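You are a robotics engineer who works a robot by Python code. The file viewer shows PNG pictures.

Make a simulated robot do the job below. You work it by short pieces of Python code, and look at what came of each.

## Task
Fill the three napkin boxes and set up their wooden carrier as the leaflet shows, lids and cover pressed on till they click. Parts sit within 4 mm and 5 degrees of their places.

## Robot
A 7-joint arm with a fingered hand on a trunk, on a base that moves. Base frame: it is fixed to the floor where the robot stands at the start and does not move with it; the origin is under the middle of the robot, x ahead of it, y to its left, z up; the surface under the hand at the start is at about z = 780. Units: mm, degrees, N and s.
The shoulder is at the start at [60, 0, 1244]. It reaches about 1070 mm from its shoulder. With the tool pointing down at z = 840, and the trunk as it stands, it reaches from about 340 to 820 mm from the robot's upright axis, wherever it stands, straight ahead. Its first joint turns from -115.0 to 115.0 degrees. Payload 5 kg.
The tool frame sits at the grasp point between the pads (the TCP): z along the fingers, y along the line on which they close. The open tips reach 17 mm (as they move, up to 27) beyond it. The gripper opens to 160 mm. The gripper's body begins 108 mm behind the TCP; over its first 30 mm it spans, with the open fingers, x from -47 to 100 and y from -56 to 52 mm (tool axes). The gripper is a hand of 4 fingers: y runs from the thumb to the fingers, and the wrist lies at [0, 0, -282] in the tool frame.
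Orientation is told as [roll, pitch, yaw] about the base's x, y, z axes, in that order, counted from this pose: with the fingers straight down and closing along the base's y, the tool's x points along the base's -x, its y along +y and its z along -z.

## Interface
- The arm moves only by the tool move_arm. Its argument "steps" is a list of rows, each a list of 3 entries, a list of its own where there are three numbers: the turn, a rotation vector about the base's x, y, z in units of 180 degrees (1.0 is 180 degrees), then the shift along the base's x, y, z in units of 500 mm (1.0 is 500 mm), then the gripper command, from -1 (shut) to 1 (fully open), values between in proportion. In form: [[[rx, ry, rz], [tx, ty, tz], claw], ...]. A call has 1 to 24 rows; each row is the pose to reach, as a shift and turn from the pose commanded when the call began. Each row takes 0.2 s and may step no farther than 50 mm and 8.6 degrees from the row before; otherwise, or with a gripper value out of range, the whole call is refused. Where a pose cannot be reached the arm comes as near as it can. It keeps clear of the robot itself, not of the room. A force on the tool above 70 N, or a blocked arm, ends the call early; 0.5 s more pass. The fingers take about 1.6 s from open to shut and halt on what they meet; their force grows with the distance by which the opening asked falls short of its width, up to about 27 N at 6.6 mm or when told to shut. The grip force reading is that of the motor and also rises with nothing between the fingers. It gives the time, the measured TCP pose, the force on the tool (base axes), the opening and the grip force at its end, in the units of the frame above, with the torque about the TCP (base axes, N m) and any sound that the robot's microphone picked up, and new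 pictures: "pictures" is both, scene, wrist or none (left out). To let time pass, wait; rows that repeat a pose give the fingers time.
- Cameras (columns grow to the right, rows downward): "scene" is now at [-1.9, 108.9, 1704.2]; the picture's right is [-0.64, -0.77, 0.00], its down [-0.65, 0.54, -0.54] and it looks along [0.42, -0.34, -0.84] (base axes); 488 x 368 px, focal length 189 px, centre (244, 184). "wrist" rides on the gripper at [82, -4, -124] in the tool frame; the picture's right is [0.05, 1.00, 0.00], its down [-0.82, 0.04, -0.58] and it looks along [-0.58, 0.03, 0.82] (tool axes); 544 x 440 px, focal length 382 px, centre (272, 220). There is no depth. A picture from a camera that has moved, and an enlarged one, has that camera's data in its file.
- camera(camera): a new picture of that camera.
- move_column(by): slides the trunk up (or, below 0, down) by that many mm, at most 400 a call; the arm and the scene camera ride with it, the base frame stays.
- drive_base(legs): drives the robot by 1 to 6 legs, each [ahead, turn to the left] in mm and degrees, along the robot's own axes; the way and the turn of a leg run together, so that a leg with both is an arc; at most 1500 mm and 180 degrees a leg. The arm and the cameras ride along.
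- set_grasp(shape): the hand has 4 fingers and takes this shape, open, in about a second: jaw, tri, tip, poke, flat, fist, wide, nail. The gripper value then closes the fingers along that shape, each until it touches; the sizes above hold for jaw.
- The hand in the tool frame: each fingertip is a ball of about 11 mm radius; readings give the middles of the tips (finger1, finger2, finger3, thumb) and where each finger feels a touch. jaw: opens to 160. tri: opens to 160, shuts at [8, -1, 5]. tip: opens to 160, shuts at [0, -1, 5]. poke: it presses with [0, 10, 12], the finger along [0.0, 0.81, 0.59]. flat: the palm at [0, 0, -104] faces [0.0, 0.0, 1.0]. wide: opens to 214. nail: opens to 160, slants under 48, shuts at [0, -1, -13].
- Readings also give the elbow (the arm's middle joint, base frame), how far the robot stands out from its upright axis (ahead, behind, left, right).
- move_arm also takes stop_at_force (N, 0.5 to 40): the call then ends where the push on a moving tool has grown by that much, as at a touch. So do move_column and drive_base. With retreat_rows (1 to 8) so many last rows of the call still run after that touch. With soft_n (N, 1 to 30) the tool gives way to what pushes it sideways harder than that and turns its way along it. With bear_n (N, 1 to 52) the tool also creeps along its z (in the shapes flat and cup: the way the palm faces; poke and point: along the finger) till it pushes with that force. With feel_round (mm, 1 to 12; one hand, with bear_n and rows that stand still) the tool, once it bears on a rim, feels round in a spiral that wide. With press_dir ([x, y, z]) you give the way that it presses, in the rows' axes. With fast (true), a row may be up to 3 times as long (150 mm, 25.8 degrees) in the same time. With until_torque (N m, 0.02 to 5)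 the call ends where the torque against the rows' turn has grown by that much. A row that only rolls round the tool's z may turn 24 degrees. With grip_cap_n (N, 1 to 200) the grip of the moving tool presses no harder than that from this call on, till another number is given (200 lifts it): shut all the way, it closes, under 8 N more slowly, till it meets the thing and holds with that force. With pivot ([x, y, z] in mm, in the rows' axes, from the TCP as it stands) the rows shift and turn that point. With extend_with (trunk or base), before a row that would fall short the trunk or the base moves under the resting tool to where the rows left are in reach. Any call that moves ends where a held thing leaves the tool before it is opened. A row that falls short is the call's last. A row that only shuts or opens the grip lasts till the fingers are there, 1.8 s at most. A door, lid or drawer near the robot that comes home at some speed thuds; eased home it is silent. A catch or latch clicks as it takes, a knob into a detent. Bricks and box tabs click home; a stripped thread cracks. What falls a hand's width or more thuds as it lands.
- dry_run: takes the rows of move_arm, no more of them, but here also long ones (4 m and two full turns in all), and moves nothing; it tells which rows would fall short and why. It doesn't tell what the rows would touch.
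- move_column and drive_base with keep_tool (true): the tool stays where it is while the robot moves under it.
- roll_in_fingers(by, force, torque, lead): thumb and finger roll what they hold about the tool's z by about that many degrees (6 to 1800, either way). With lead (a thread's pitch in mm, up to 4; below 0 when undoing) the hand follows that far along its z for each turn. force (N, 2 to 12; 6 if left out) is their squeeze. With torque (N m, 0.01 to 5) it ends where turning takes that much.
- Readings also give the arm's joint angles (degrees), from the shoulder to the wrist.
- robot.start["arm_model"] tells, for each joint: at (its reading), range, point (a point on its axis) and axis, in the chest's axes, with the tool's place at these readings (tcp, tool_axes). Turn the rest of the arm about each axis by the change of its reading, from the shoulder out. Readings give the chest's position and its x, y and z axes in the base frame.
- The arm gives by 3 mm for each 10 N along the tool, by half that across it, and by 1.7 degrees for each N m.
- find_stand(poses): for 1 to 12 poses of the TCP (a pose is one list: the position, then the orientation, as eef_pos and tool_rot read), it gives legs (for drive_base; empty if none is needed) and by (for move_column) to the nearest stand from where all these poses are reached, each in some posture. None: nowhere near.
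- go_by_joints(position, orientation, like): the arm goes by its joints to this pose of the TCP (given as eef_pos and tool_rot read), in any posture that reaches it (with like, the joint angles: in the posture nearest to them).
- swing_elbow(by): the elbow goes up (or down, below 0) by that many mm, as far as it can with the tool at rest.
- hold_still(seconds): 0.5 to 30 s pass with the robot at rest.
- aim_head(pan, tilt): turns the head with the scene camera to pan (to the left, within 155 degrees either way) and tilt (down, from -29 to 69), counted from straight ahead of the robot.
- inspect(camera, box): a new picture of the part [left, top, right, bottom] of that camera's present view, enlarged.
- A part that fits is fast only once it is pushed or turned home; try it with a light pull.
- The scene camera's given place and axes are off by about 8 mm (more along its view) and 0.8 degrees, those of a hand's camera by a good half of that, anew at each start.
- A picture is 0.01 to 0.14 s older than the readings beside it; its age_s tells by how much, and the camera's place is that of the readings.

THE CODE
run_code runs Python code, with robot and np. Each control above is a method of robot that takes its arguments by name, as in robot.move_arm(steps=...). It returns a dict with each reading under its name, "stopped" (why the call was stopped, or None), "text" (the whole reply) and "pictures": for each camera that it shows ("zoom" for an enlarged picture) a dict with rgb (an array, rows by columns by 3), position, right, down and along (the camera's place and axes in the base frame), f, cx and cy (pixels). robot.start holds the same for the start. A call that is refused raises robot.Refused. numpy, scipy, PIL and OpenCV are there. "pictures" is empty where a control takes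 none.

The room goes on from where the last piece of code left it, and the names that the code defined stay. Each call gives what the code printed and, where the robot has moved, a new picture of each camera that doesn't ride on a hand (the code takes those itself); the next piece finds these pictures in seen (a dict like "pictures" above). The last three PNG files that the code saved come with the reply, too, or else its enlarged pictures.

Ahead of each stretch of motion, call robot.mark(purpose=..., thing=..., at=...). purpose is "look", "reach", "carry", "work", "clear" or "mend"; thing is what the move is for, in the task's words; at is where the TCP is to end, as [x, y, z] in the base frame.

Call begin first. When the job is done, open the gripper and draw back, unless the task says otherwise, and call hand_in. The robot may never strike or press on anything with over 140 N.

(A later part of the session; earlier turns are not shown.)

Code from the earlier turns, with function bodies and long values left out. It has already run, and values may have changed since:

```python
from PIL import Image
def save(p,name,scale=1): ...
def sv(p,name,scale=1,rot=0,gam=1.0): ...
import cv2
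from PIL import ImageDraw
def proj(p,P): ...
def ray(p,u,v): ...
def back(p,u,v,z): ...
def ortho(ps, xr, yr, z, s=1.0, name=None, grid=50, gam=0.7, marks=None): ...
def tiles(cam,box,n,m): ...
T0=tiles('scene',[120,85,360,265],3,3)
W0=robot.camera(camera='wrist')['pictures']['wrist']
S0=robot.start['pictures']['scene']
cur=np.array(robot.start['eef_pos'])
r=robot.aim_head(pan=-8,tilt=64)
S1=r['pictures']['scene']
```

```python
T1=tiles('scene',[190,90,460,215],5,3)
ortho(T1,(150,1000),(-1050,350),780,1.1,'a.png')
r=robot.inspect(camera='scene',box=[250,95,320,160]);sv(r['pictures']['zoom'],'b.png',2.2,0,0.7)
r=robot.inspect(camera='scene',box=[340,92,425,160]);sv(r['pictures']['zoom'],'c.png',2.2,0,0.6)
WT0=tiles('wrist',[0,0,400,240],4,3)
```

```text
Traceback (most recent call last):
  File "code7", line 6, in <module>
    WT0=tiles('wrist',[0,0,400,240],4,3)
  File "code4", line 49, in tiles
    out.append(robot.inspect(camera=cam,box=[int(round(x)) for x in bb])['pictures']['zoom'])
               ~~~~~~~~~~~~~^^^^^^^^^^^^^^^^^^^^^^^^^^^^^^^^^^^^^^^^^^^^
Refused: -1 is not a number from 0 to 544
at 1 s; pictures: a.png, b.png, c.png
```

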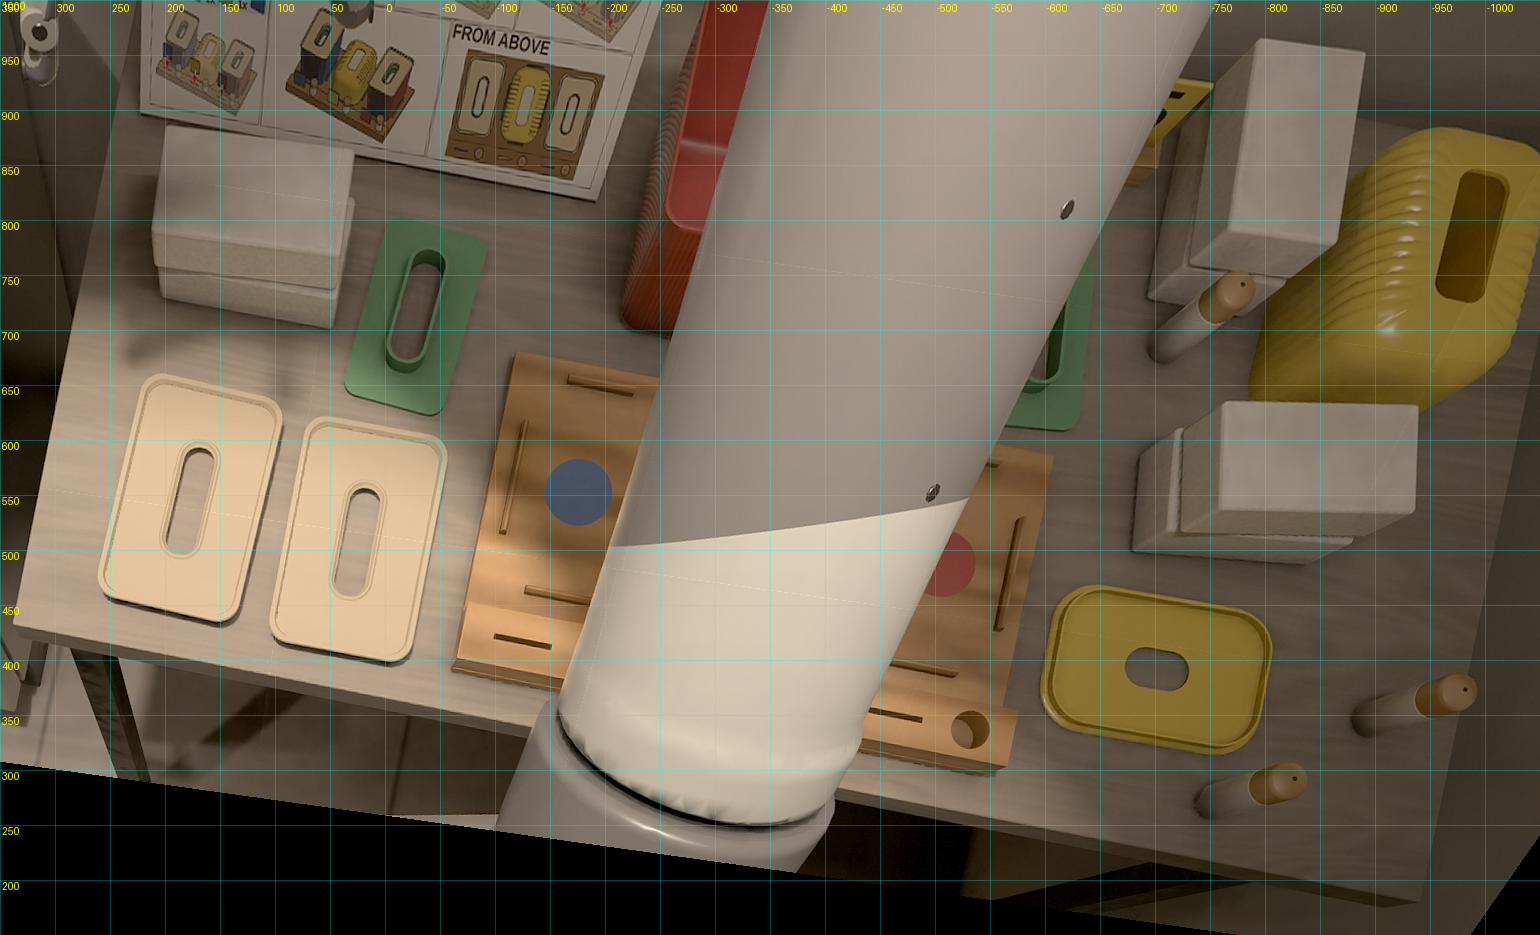

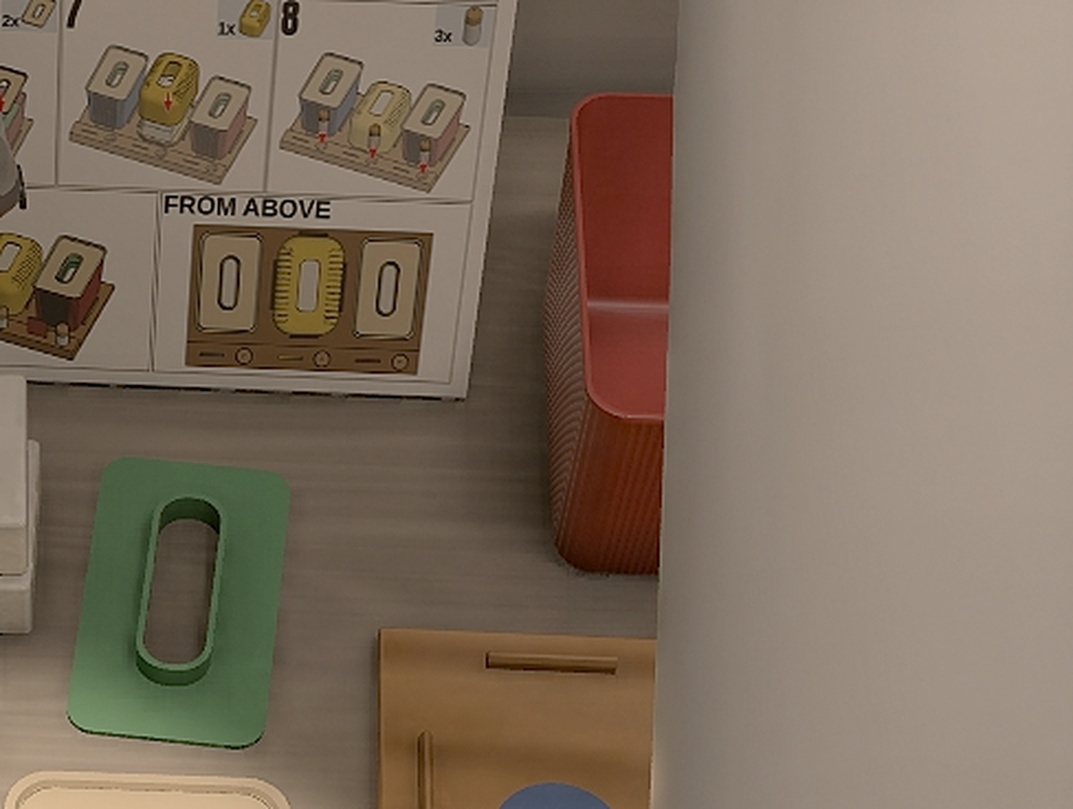

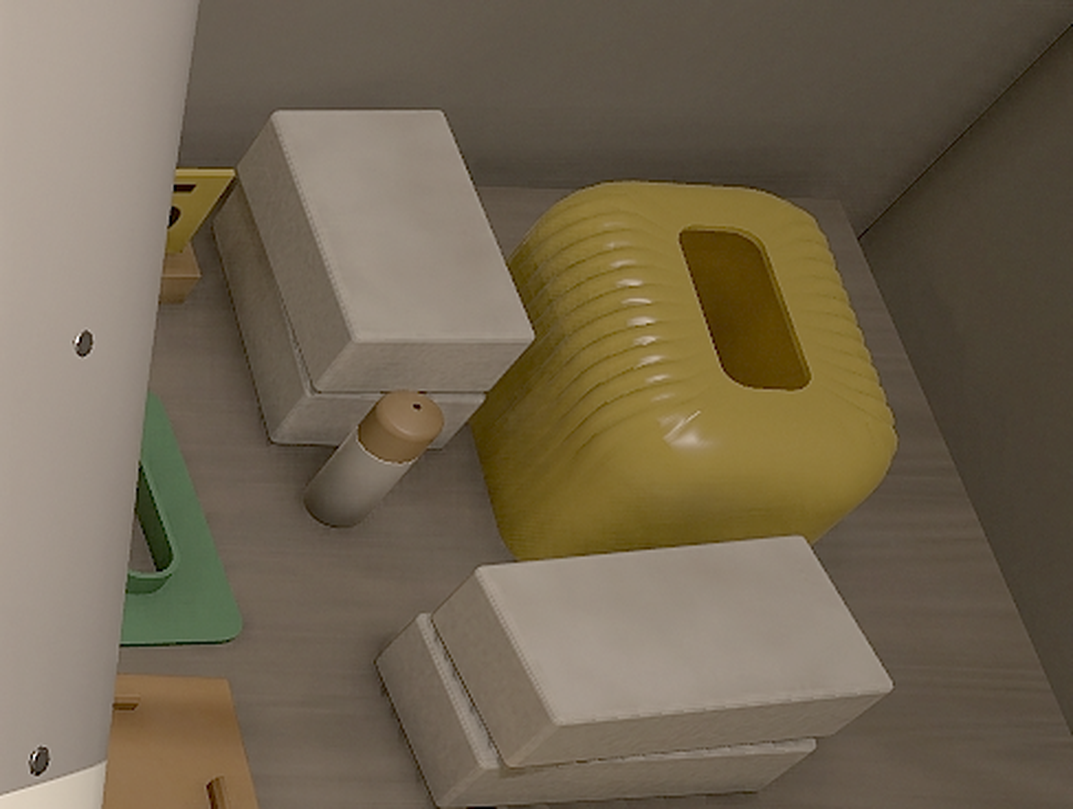

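```python
SZ={'scene':(488,368),'wrist':(544,440)}
def tiles(cam,box,n,m):
    l,t,r_,b=box; out=[]; Wd,Ht=SZ[cam]
    for i in range(n):
        for j in range(m):
            bb=[max(0,l+(r_-l)*i/n-1),max(0,t+(b-t)*j/m-1),min(Wd,l+(r_-l)*(i+1)/n+1),min(Ht,t+(b-t)*(j+1)/m+1)]
            out.append(robot.inspect(camera=cam,box=[int(round(x)) for x in bb])['pictures']['zoom'])
    return out
def mosaic(cam,box=None,k=3):
    # one big picture at k times the resolution, made of enlarged tiles
    Wd,Ht=SZ[cam]
    if box is None: box=[0,0,Wd,Ht]
    l,t,r_,b=box
    n=int(np.ceil((r_-l)/(Wd/k-3))); m=int(np.ceil((b-t)/(Ht/k-3)))
    base=robot.camera(camera=cam)['pictures'][cam]
    ts=tiles(cam,box,n,m)
    Wo,Ho=int((r_-l)*k),int((b-t)*k)
    out={kk:base[kk] for kk in ('position','right','down','along')}
    out['f']=base['f']*k; out['cx']=(base['cx']-l)*k; out['cy']=(base['cy']-t)*k
    img=np.zeros((Ho,Wo,3),np.float32); wt=np.zeros((Ho,Wo),np.float32)
    for p in ts:
        s=out['f']/p['f']
        # pixel centres at +0.5
        M=np.array([[s,0,out['cx']-s*p['cx']+0.5*s-0.5],[0,s,out['cy']-s*p['cy']+0.5*s-0.5]])
        rgb=np.asarray(p['rgb']).astype(np.float32)
        w=np.ones(rgb.shape[:2],np.float32); w=cv2.distanceTransform(np.pad(w,1).astype(np.uint8),cv2.DIST_L1,3)[1:-1,1:-1].astype(np.float32)
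        w=np.minimum(w,20)
        a=cv2.warpAffine(rgb,M,(Wo,Ho),flags=cv2.INTER_CUBIC,borderMode=cv2.BORDER_REPLICATE); ww=cv2.warpAffine(w,M,(Wo,Ho),flags=cv2.INTER_LINEAR)
        img+=a*ww[...,None]; wt+=ww
    out['rgb']=np.clip(img/np.maximum(wt,1e-6)[...,None],0,255).astype(np.uint8)
    out['cam']=cam; out['k']=k; out['base']=base
    return out
V={}
V['w0']=mosaic('wrist',None,3)
V['s1']=mosaic('scene',[180,60,470,220],5)
sv(V['s1'],'a.png',1,0,0.7); sv(V['w0'],'b.png',0.8,0,0.8)
eu=np.array([0.981,-0.192,0]); ev=np.array([0.192,0.981,0])
d=ray(S1,286,71); o=S1['position']; t=((198-229)-ev@o)/(ev@d); Pq=o+t*d; print('leaflet top right',Pq,eu@Pq-564)
print(V['s1']['rgb'].shape)
```

```text
leaflet top right [ 985.86874508 -224.55331198 1031.93605842] 446.2514748262988
(800, 1450, 3)
at 1 s; pictures: a.png, b.png
```

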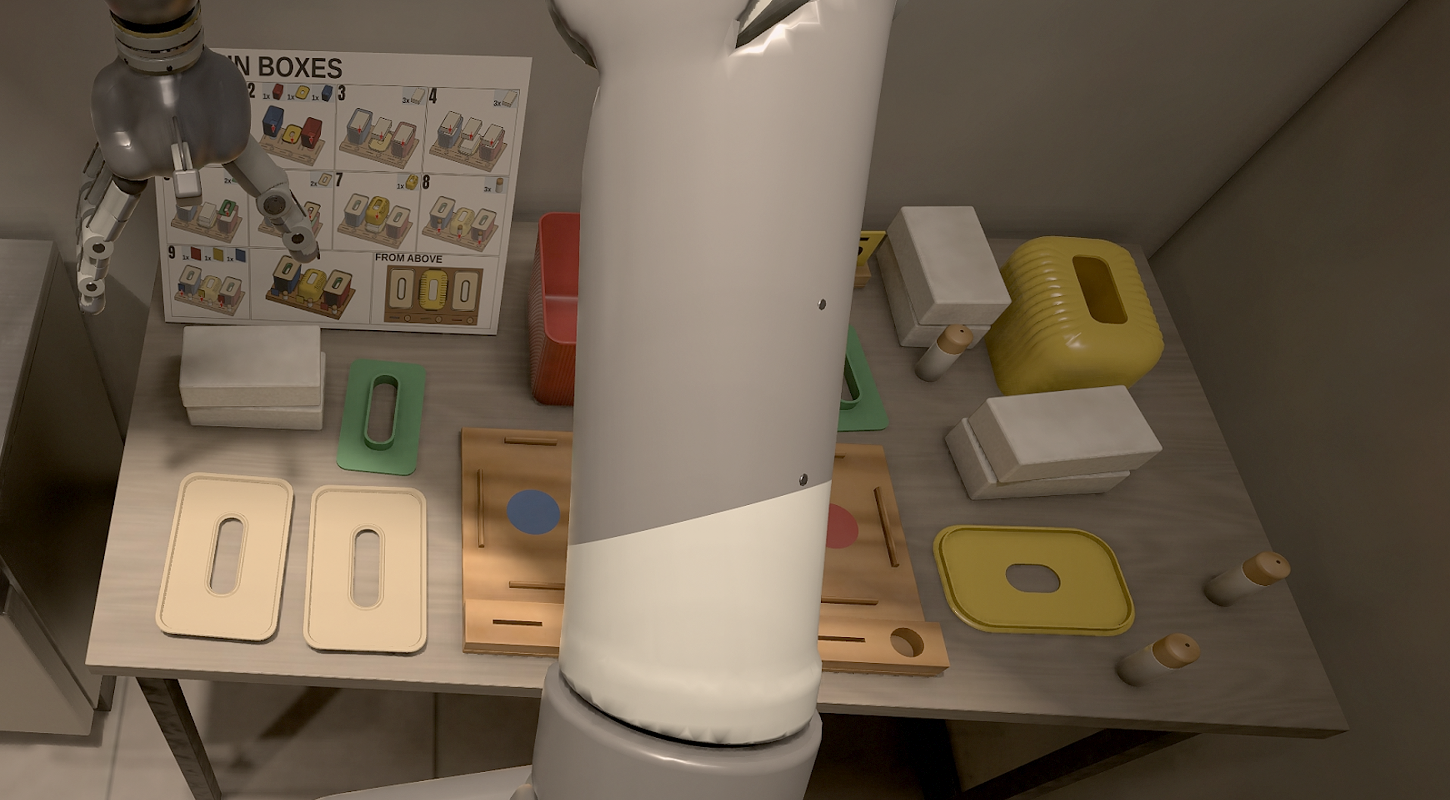

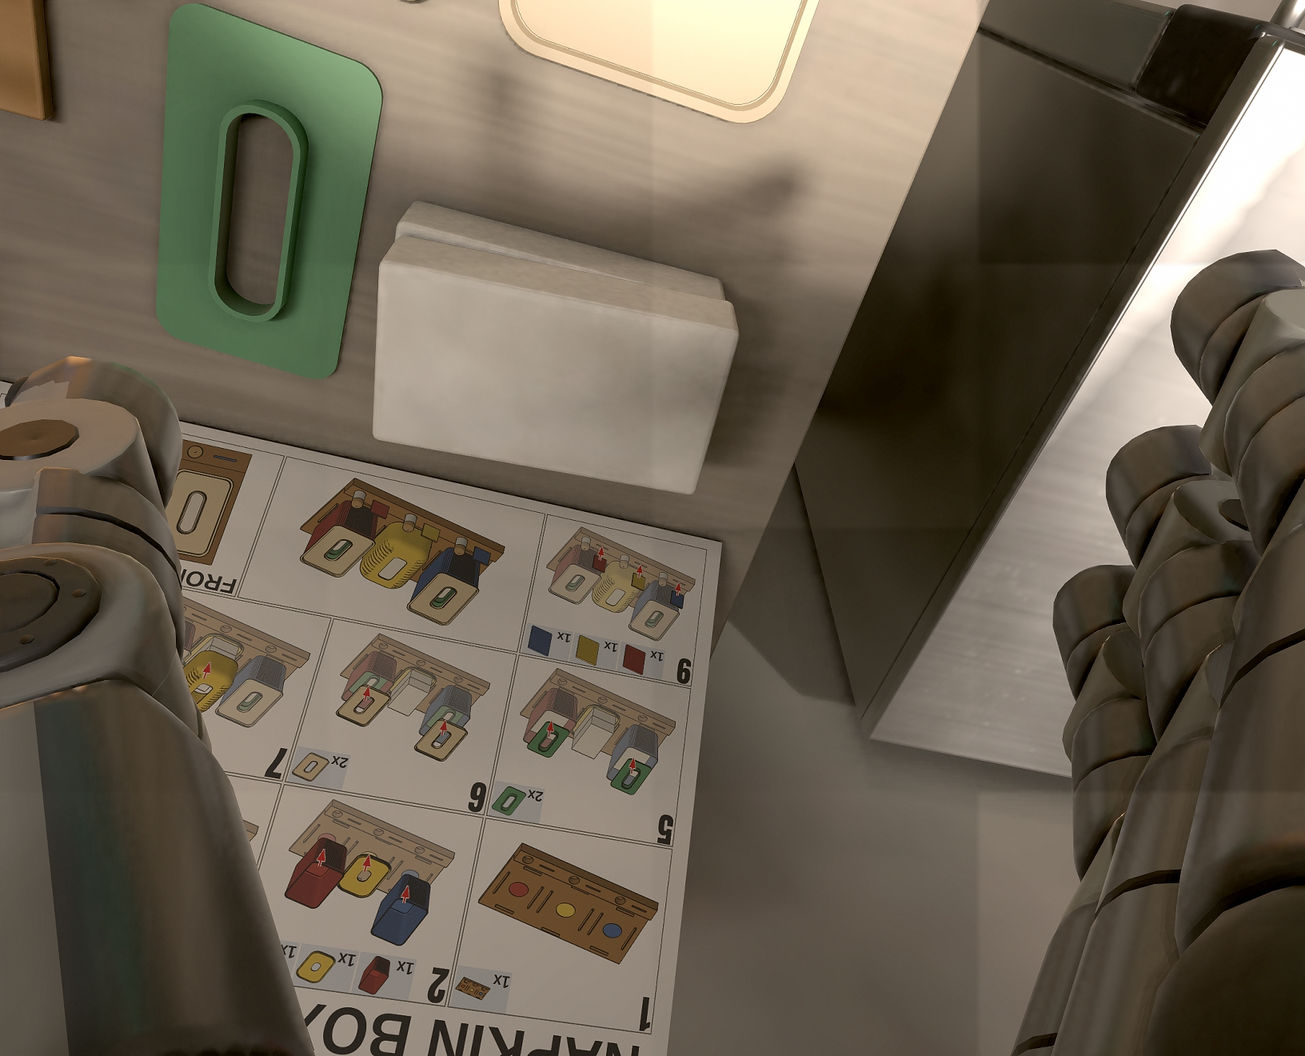

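```python
robot.mark(purpose='reach',thing='stand in front of the carrier, red box',at=[776,-286,1116])
r=robot.drive_base(legs=[[0,-71],[346,0]])
print(r['text'])
V['s2']=mosaic('scene',[20,20,330,330],5)
V['w2']=mosaic('wrist',None,3)
sv(V['s2'],'a.png',0.8,0,0.7); sv(V['w2'],'b.png',0.8,0,0.8)
ortho(V['s2'],(150,1000),(-1050,350),780,1.1,'c.png')
```

```text
t: 6.5
eef_pos: [474.4, -891.7, 1114.3]
tool_rot: [-0.1, 0.2, -71.5]
ft_force: [-0.1, 0.1, -0.3]
moment: [0.07, 0.0, -0.01]
grip_width: 160.1
gripper_force: 0.0
shape: jaw
fingertips: [[29.8, 90.5, 6.4], [0.0, 89.8, 5.7], [-30.0, 89.0, 5.8], [0.0, -92.5, 3.7]]
joint angles: [12.6, 39.6, 42.8, 85.3, -50.3, 78.3, -77.0]
elbow: [182.6, -652.1, 1523.2]
trunk travel left (down, up): [-853.0, 137.0]
robot x, y, heading: [109.5, -328.2, -71.3]
stands out: [701.0, 302.0, 345.0, 345.0]
chest position: [112.3, -334.2, 1242.5]
chest axes: [[0.3164, -0.9486, -0.0018], [0.9486, 0.3164, -0.0001], [0.0007, -0.0016, 1.0]]
head pan, tilt: [-8.0, 63.9]
at 7 s; pictures: scene, a.png, b.png, c.png
```

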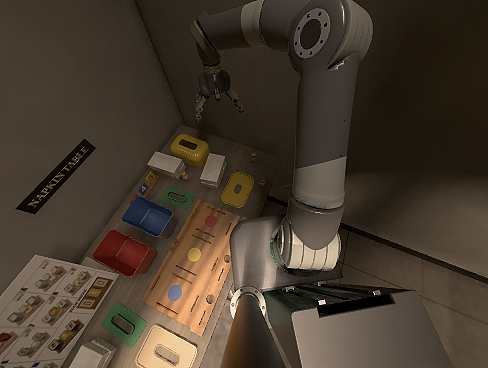

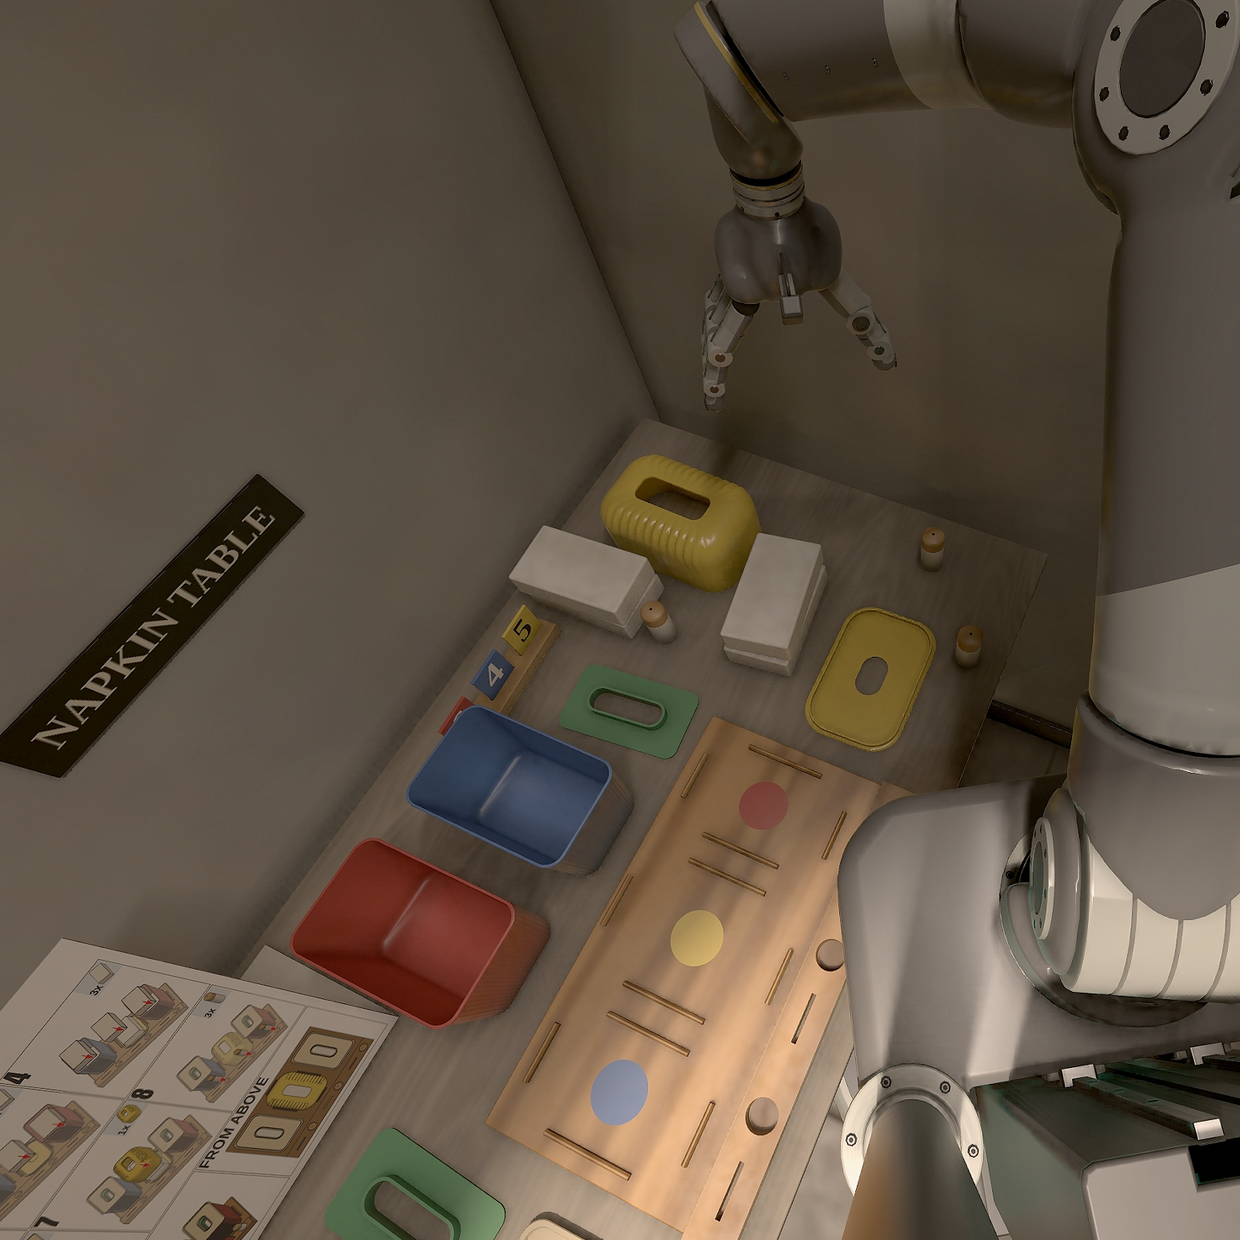

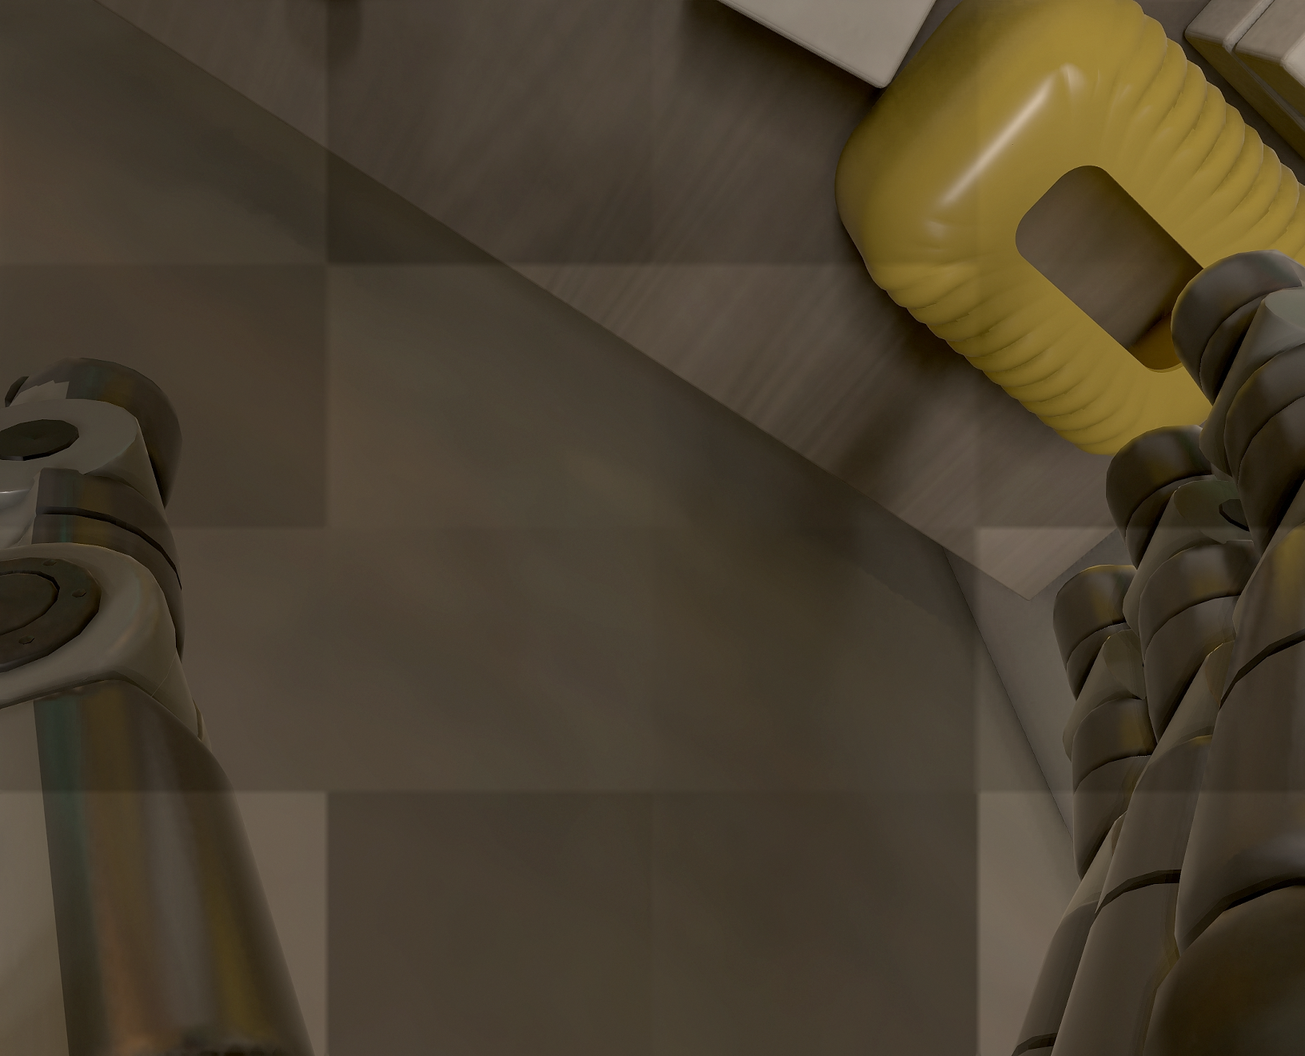

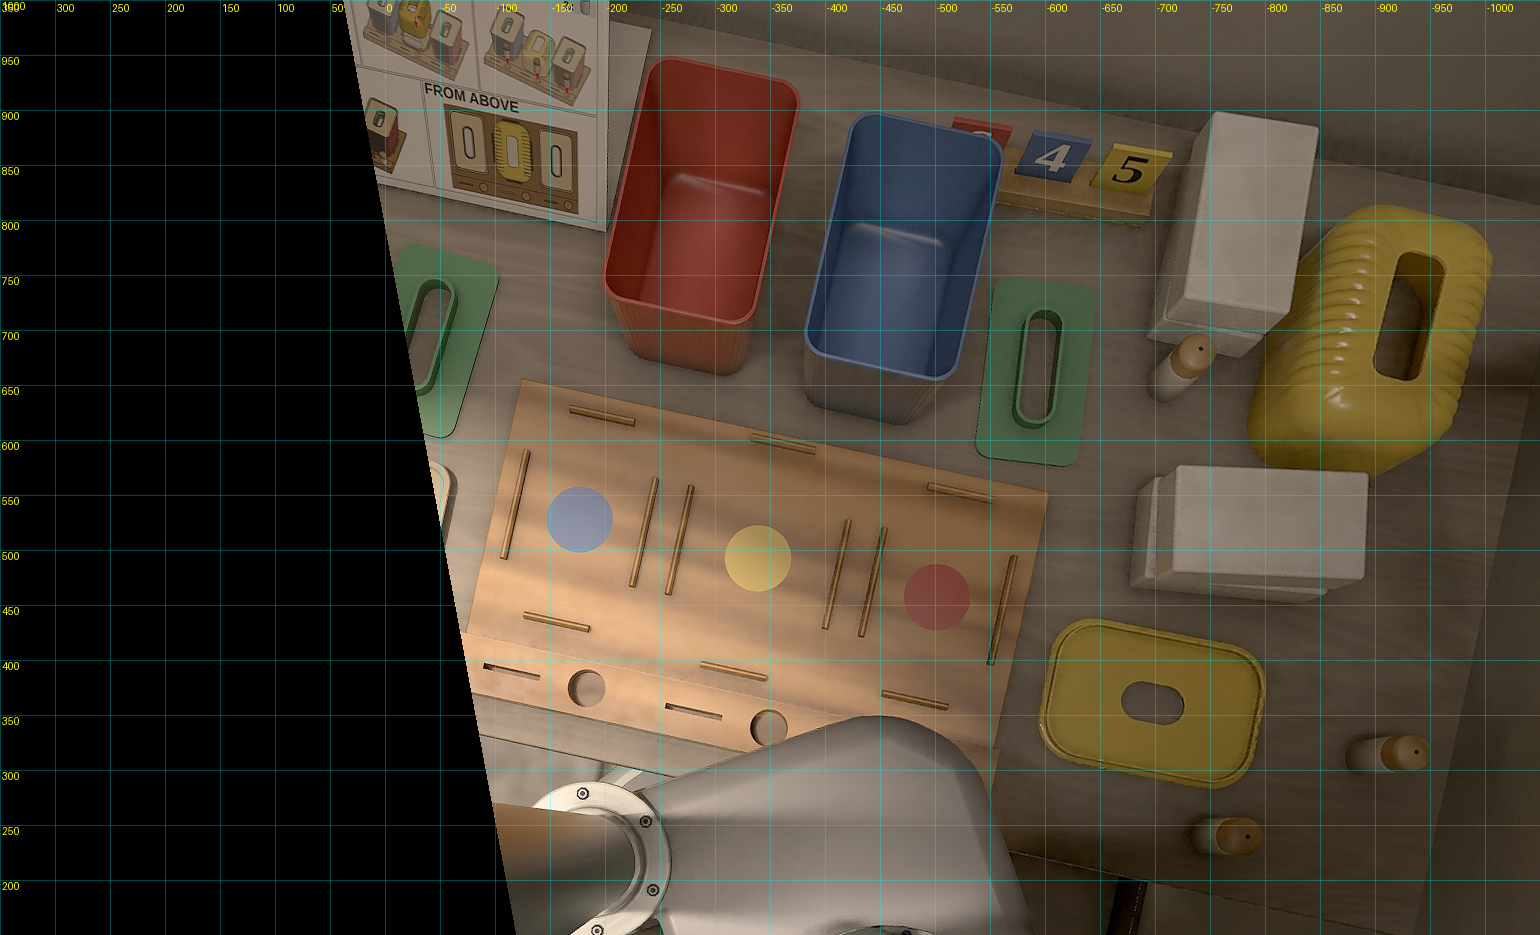

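```python
V['s2']=mosaic('scene',[0,110,290,368],5)
R2=r
r=robot.drive_base(legs=[[0,60.2]])
print(r['text'])
R3=r
V['s3']=mosaic('scene',[100,60,420,250],5)
V['w3']=mosaic('wrist',None,3)
sv(V['s2'],'a.png',1,0,0.7);sv(V['s3'],'b.png',1,0,0.7); sv(V['w3'],'c.png',0.8,0,0.8)
```

```text
t: 10.0
eef_pos: [774.7, -284.1, 1114.8]
tool_rot: [0.0, 0.1, -10.5]
ft_force: [-0.1, -0.3, 0.6]
moment: [-0.01, -0.01, 0.01]
grip_width: 160.1
gripper_force: 0.1
shape: jaw
fingertips: [[29.8, 90.5, 6.4], [0.0, 89.8, 5.7], [-30.0, 89.0, 5.8], [0.0, -92.5, 3.7]]
joint angles: [12.6, 39.6, 42.8, 85.5, -50.3, 78.1, -76.8]
elbow: [428.3, -426.6, 1522.6]
trunk travel left (down, up): [-853.0, 137.0]
robot x, y, heading: [109.4, -333.8, -10.3]
stands out: [699.0, 302.0, 345.0, 345.0]
chest position: [109.7, -332.5, 1244.3]
chest axes: [[0.9833, -0.1821, -0.0001], [0.1821, 0.9833, 0.0], [0.0001, -0.0001, 1.0]]
head pan, tilt: [-8.0, 63.9]
at 10 s; pictures: scene, a.png, b.png, c.png
```

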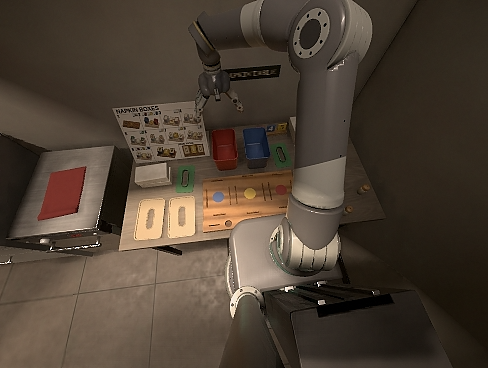

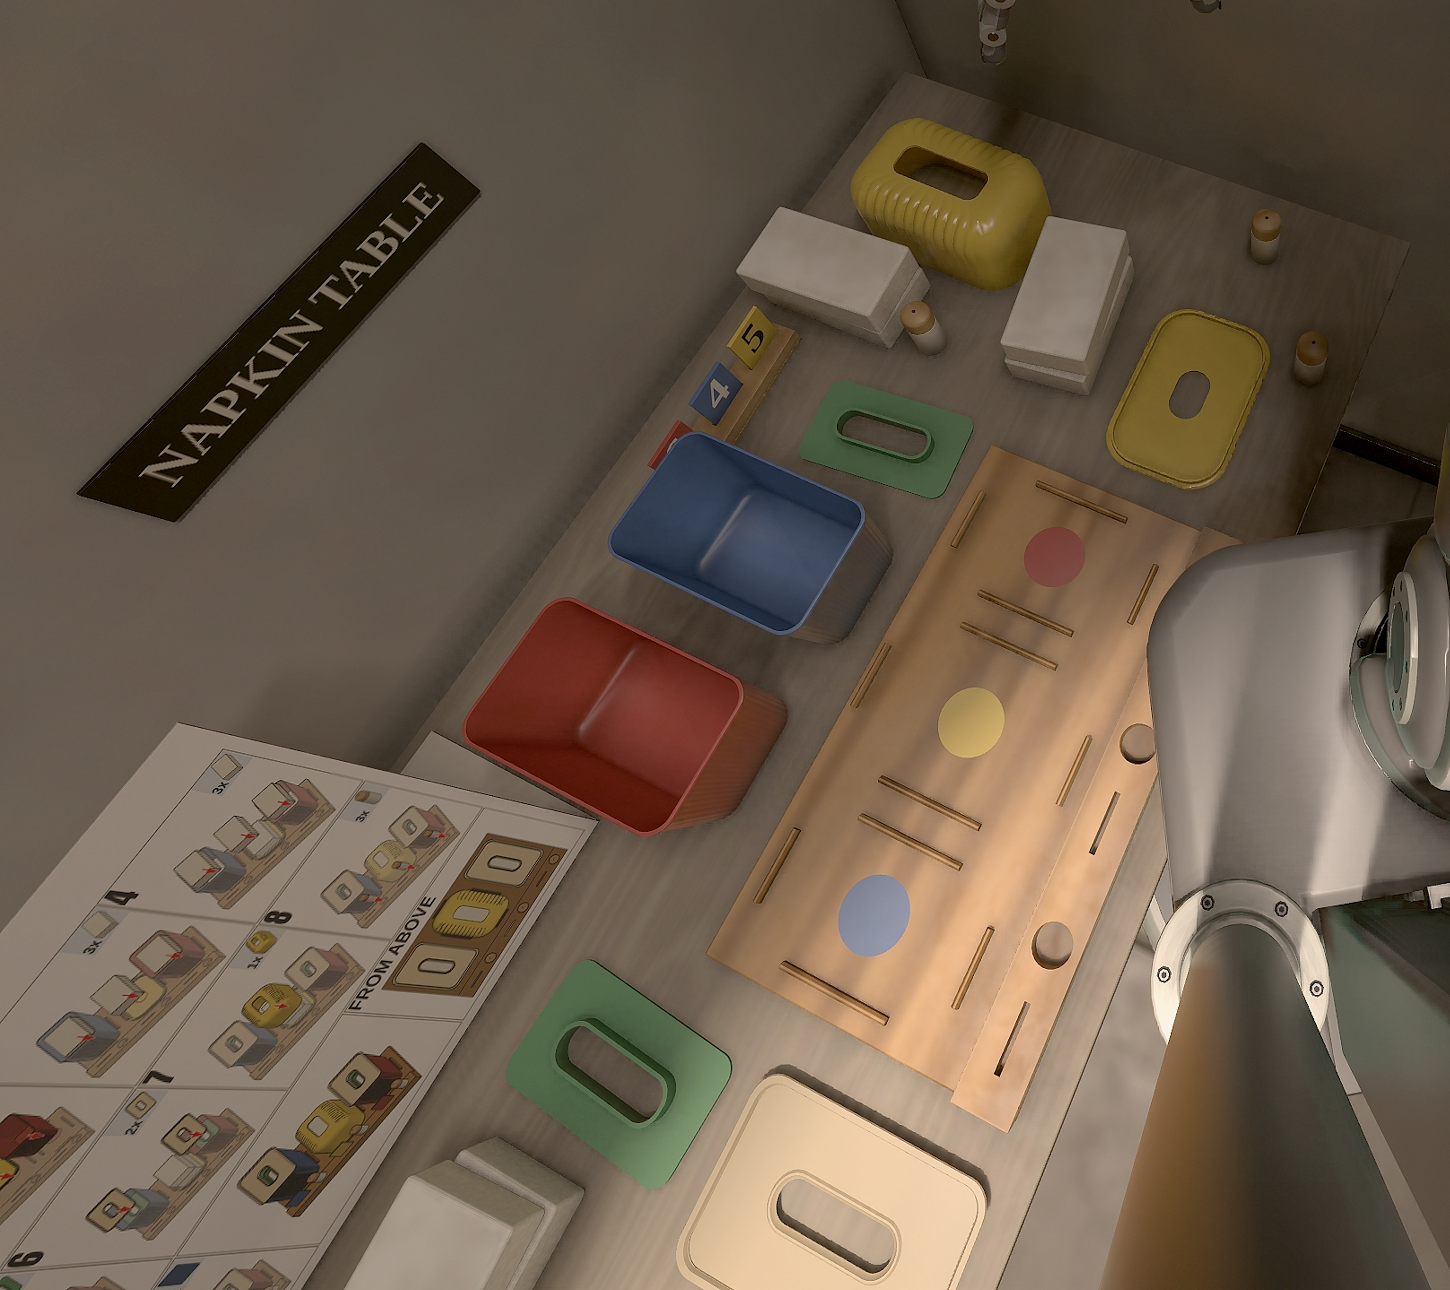

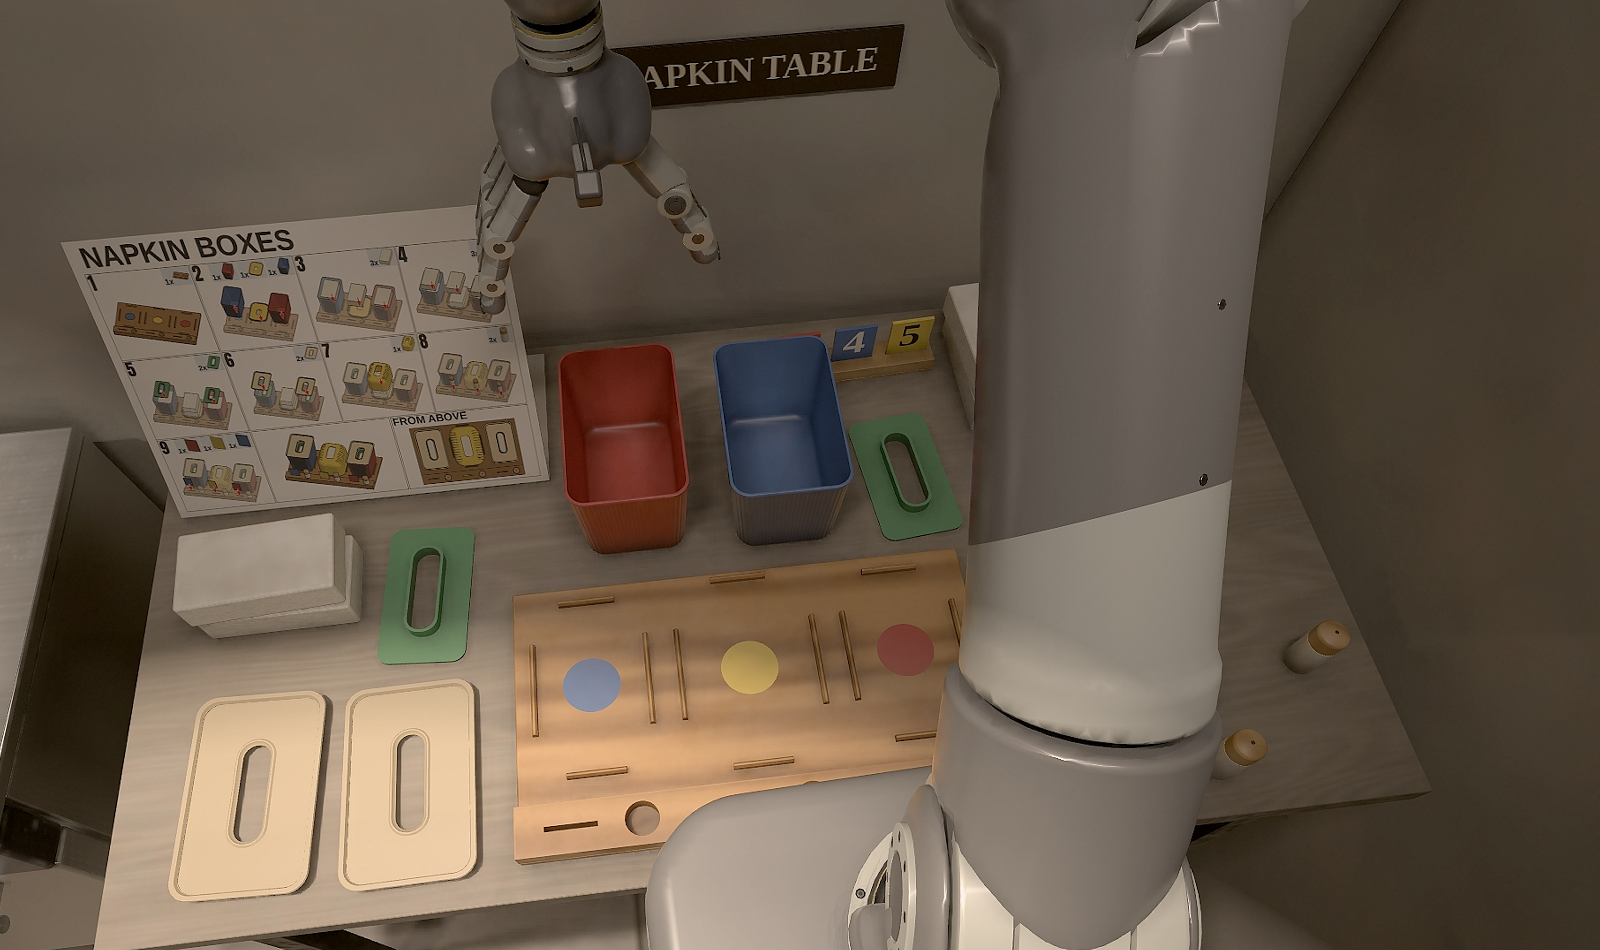

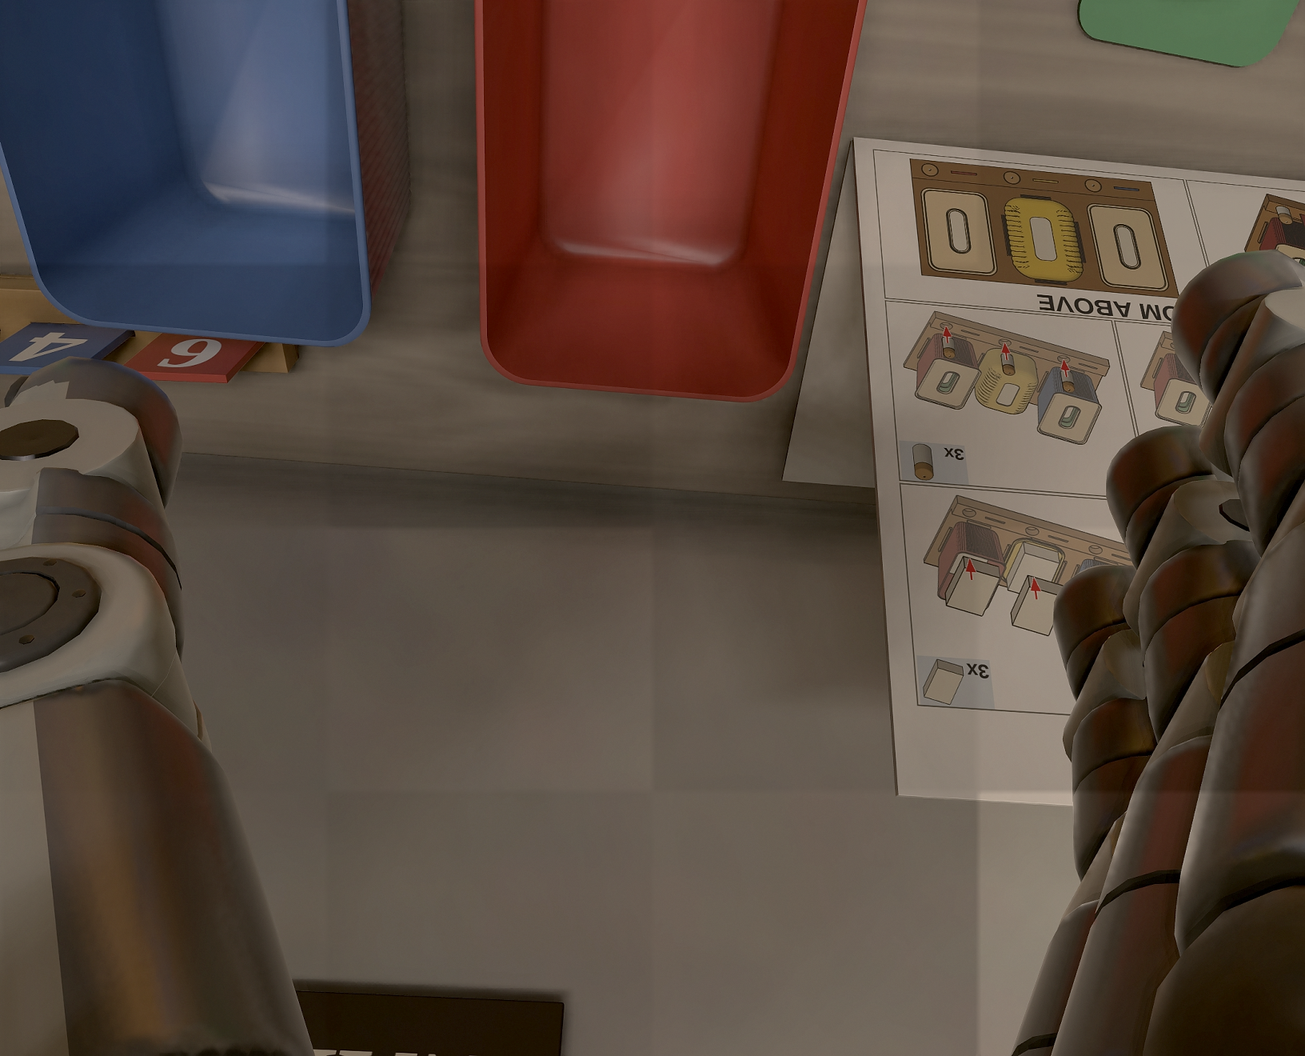

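```python
from scipy.spatial.transform import Rotation as Rot
from scipy.optimize import least_squares
def mosaic_from(base,ts,box,k,cam):
    l,t,r_,b=box
    Wo,Ho=int((r_-l)*k),int((b-t)*k)
    out={kk:base[kk] for kk in ('position','right','down','along')}
    out['f']=base['f']*k; out['cx']=(base['cx']-l)*k; out['cy']=(base['cy']-t)*k
    img=np.zeros((Ho,Wo,3),np.float32); wt=np.zeros((Ho,Wo),np.float32)
    brgb=np.asarray(base['rgb']).astype(np.float32)
    for p in ts:
        s=out['f']/p['f']
        M=np.array([[s,0,out['cx']-s*p['cx']+0.5*s-0.5],[0,s,out['cy']-s*p['cy']+0.5*s-0.5]])
        rgb=np.asarray(p['rgb']).astype(np.float32)
        # match the tile's exposure to the plain picture
        sb=base['f']/p['f']; u0=base['cx']-sb*p['cx']; v0=base['cy']-sb*p['cy']
        reg=brgb[max(0,int(round(v0))):int(round(v0+sb*rgb.shape[0])),max(0,int(round(u0))):int(round(u0+sb*rgb.shape[1]))]
        rgb=rgb*(np.median(reg.reshape(-1,3).mean(1))/max(np.median(rgb.reshape(-1,3).mean(1)),1))
        w=cv2.distanceTransform(np.pad(np.ones(rgb.shape[:2],np.uint8),1),cv2.DIST_L1,3)[1:-1,1:-1].astype(np.float32)
        w=np.minimum(w,20)
        a=cv2.warpAffine(rgb,M,(Wo,Ho),flags=cv2.INTER_CUBIC,borderMode=cv2.BORDER_REPLICATE); ww=cv2.warpAffine(w,M,(Wo,Ho),flags=cv2.INTER_LINEAR)
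        img+=a*ww[...,None]; wt+=ww
    out['rgb']=np.clip(img/np.maximum(wt,1e-6)[...,None],0,255).astype(np.uint8)
    out['cam']=cam; out['k']=k; out['base']=base
    return out
def mosaic(cam,box=None,k=3):
    Wd,Ht=SZ[cam]
    if box is None: box=[0,0,Wd,Ht]
    l,t,r_,b=box
    n=int(np.ceil((r_-l)/(Wd/k-3))); m=int(np.ceil((b-t)/(Ht/k-3)))
    base=robot.camera(camera=cam)['pictures'][cam]
    return mosaic_from(base,tiles(cam,box,n,m),box,k,cam)
V['s0']=mosaic_from(S0,T0,[120,85,360,265],5,'scene')
for k,st in dict(s0=0,s1=0,w0=0,s2=2,w2=2,s3=3,w3=3).items(): V[k]['stand']=st
def w8(u,v): return (u/0.8,v/0.8)
OBS={
'bdot':dict(s1=(533,512),s2=(874,915),s3=(592,685)),
'ydot':dict(s2=(971,722),s3=(750,667)),
'rdot':dict(s2=(1054,557),s3=(905,650)),
'cBL':dict(s1=(462,429),s2=(707,953),s3=(513,596),w0=w8(43,119)),
'cBR':dict(s1=(884,446),s2=(994,446),s3=(954,549)),
'tFR':dict(s1=(1348,730),s2=(1409,243),s3=(1430,792)),
'tBR':dict(s1=(1140,244),s2=(904,72),w2=w8(1030,600)),
'lBR':dict(s1=(498,334),s2=(598,820),s3=(549,480),w3=w8(853,138)),
'lBL':dict(s1=(165,321),s3=(181,517),w0=w8(721,541)),
'lTR':dict(s1=(532,58),s2=(178,723),w3=w8(897,795)),
'sgTR':dict(s2=(421,142),s3=(904,24)),
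'sgBR':dict(s2=(481,191),s3=(895,86)),
'sgBL':dict(s2=(176,521),w3=w8(563,1003)),
'sh2':dict(s1=(1276,563),s2=(1267,216),s3=(1334,634)),
'sh3':dict(s1=(1184,645),s2=(1313,342),s3=(1252,742)),
'sh1':dict(s1=(963,331),s2=(913,311)),
'ycTR':dict(s1=(885,232),s2=(755,305),s3=(934,317)),
'st1a':dict(s1=(185,326),s3=(179,536),w0=w8(694,492)),
'st1b':dict(s1=(320,326),s3=(333,514),w0=w8(374,440),s2=(414,1175)),
'st1c':dict(s1=(180,379),s3=(174,600),w0=w8(738,330)),
'st1d':dict(s1=(321,381),s3=(335,574),w0=w8(380,263)),
'lfoot':dict(s2=(434,731),s3=(543,354),w3=w8(783,481)),
}
def camR(p): return np.stack([p['right'],p['down'],p['along']],1)
def orth(R):
    U,_,Vt=np.linalg.svd(R); return U@Vt
STANDC={0:np.array([0,0,0.]),2:np.array([110,-330,0.]),3:np.array([110,-330,0.])}
CAL={'scene':np.zeros(6),'wrist':np.zeros(6)}; ODO={0:np.zeros(3),2:np.zeros(3),3:np.zeros(3)}
def corrected(p,cal=None,odo=None,nz=None):
    cal=CAL[p['cam']] if cal is None else cal
    R=orth(camR(p)); pos=np.array(p['position'],float)
    pos=pos+R@cal[:3]; R=R@Rot.from_rotvec(np.radians(cal[3:])).as_matrix()
    st=p.get('stand',3)
    odo=ODO[st] if odo is None else odo
    Rz=Rot.from_euler('z',odo[2],degrees=True).as_matrix()
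    pos=Rz@(pos-STANDC[st])+STANDC[st]+np.array([odo[0],odo[1],0]); R=Rz@R
    nz=p.get('nz') if nz is None else nz
    if nz is not None:
        pos=pos+nz[:3]; R=Rot.from_rotvec(np.radians(nz[3:])).as_matrix()@R
    q=dict(p); q.update(position=pos,right=R[:,0],down=R[:,1],along=R[:,2]); return q
def tri(obs,cams):
    A=np.zeros((3,3)); b=np.zeros(3)
    for k,(u,v) in obs.items():
        c=cams[k]; d=ray(c,u,v); M=np.eye(3)-np.outer(d,d); A+=M; b+=M@c['position']
    return np.linalg.solve(A,b)
def BA(OBS,sig=1.2,verbose=True,planes=None):
    views=sorted({k for o in OBS.values() for k in o})
    names=list(OBS)
    cams={k:corrected(V[k]) for k in views}
    P0=np.array([tri(OBS[n],cams) for n in names])
    sts=sorted(s for s in ODO if s!=3)
    x0=np.concatenate([CAL['scene'],CAL['wrist']]+[ODO[s] for s in sts]+[V[k].get('nz',np.zeros(6)) for k in views]+[P0.ravel()])
    no=12+3*len(sts); nv=len(views)
    idx={k:[(i,OBS[n][k]) for i,n in enumerate(names) if k in OBS[n]] for k in views}
    I={k:np.array([i for i,_ in idx[k]]) for k in views}; UV={k:np.array([uv for _,uv in idx[k]],float) for k in views}
    SG={k:np.array([SIG.get(names[i],sig) for i in I[k]]) for k in views}
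    def res(x):
        cal={'scene':x[:6],'wrist':x[6:12]}; odo={s:x[12+3*i:15+3*i] for i,s in enumerate(sts)}; odo[3]=np.zeros(3)
        P=x[no+6*nv:].reshape(-1,3); out=[]
        for j,k in enumerate(views):
            p=V[k]; nz=x[no+6*j:no+6*j+6]
            c=corrected(p,cal[p['cam']],odo[p['stand']],nz)
            out.append(((proj(c,P[I[k]])-UV[k])/SG[k][:,None]).ravel())
        out.append(x[:6]/np.array([6,6,10,.6,.6,.6])); out.append(x[6:12]/np.array([3.5,3.5,5,.35,.35,.35]))
        for i,s in enumerate(sts): out.append(x[12+3*i:15+3*i]/np.array([8,8,0.8]))
        out.append((x[no:no+6*nv].reshape(-1,6)/np.array([1,1,1,.1,.1,.1])).ravel())
        if planes:
            for grp,s_ in planes:
                ii=[i for i,n in enumerate(names) if grp(n)]
                out.append((P[ii,2]-P[ii,2].mean())/s_)
        return np.concatenate(out)
    r=least_squares(res,x0,loss='soft_l1',f_scale=1.5,x_scale='jac',max_nfev=60)
    x=r.x
    CAL['scene']=x[:6].copy(); CAL['wrist']=x[6:12].copy()
    for i,s in enumerate(sts): ODO[s]=x[12+3*i:15+3*i].copy()
    for j,k in enumerate(views): V[k]['nz']=x[no+6*j:no+6*j+6].copy()
    P=x[no+6*nv:].reshape(-1,3); PT={n:P[i] for i,n in enumerate(names)}
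    cov=np.linalg.pinv(r.jac.T@r.jac)
    if verbose:
        np.set_printoptions(precision=2,suppress=True,linewidth=160)
        print('scene',CAL['scene'],'+-',np.sqrt(np.diag(cov))[:6]); print('wrist',CAL['wrist'],'+-',np.sqrt(np.diag(cov))[6:12]); print(ODO)
        for k in views:
            e=proj(corrected(V[k]),P[I[k]])-UV[k]; print(k,len(e),'rms',np.sqrt((e**2).mean()).round(2),'max',np.abs(e).max().round(1),names[I[k][np.abs(e).max(1).argmax()]],V[k]['nz'])
    return PT
SIG={}
PT=BA(OBS,planes=[(lambda n:n in('bdot','ydot','rdot','cBL','cBR'),0.3),(lambda n:n in('tFR','tBR'),0.3),(lambda n:n in('sh1','sh2','sh3'),0.3)])
for n,p in PT.items(): print(n,p)
```

```text
scene [-3.36 -1.28 -1.86 -0.46 -0.28  0.68] +- [4.03 3.92 6.48 0.15 0.18 0.29]
wrist [-0.95 -0.37  0.46  0.38  0.41 -0.04] +- [3.2  3.19 4.82 0.34 0.29 0.25]
{0: array([-0.19, -1.98, -0.43]), 2: array([-0.99, -1.75,  0.52]), 3: array([0., 0., 0.])}
s1 16 rms 1.01 max 2.9 st1d [-0.05  0.05 -0.14  0.01  0.03 -0.01]
s2 18 rms 0.74 max 2.2 sh2 [-0.06 -0.09 -0.09  0.02  0.01 -0.  ]
s3 18 rms 2.06 max 8.7 st1d [ 0.04  0.11  0.27 -0.   -0.04  0.  ]
w0 6 rms 1.0 max 2.8 st1b [ 0.05 -0.08 -0.15  0.03  0.03  0.01]
w2 1 rms 0.04 max 0.0 tBR [ 0.04  0.06 -0.    0.   -0.    0.01]
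w3 4 rms 0.13 max 0.2 lTR [-0.02 -0.06  0.12 -0.02 -0.01  0.  ]
bdot [ 536.16 -168.44  785.59]
ydot [ 500.85 -330.49  785.58]
rdot [ 465.39 -491.76  785.58]
cBL [ 664.03 -115.9   785.55]
cBR [ 558.08 -593.53  785.61]
tFR [ 157.36 -926.2   772.23]
tBR [  821.14 -1072.21   772.24]
lBR [ 801.49 -191.65  781.9 ]
lBL [881.62 215.28 792.27]
lTR [ 952.2  -223.87 1037.76]
sgTR [ 941.17 -638.49 1132.25]
sgBR [ 938.85 -638.32 1071.34]
sgBL [1002.71 -344.17 1072.76]
sh2 [ 321.16 -881.86  843.45]
sh3 [ 250.66 -741.12  843.45]
sh1 [ 663.21 -703.93  843.47]
ycTR [ 827.77 -679.57  844.62]
st1a [805.29 190.26 858.89]
st1b [785.63  35.67 852.88]
st1c [716.82 201.7  868.76]
st1d [700.65  48.22 852.67]
lfoot [ 992.67 -232.04  772.64]
at 10 s; pictures: none, as the robot has not moved
```

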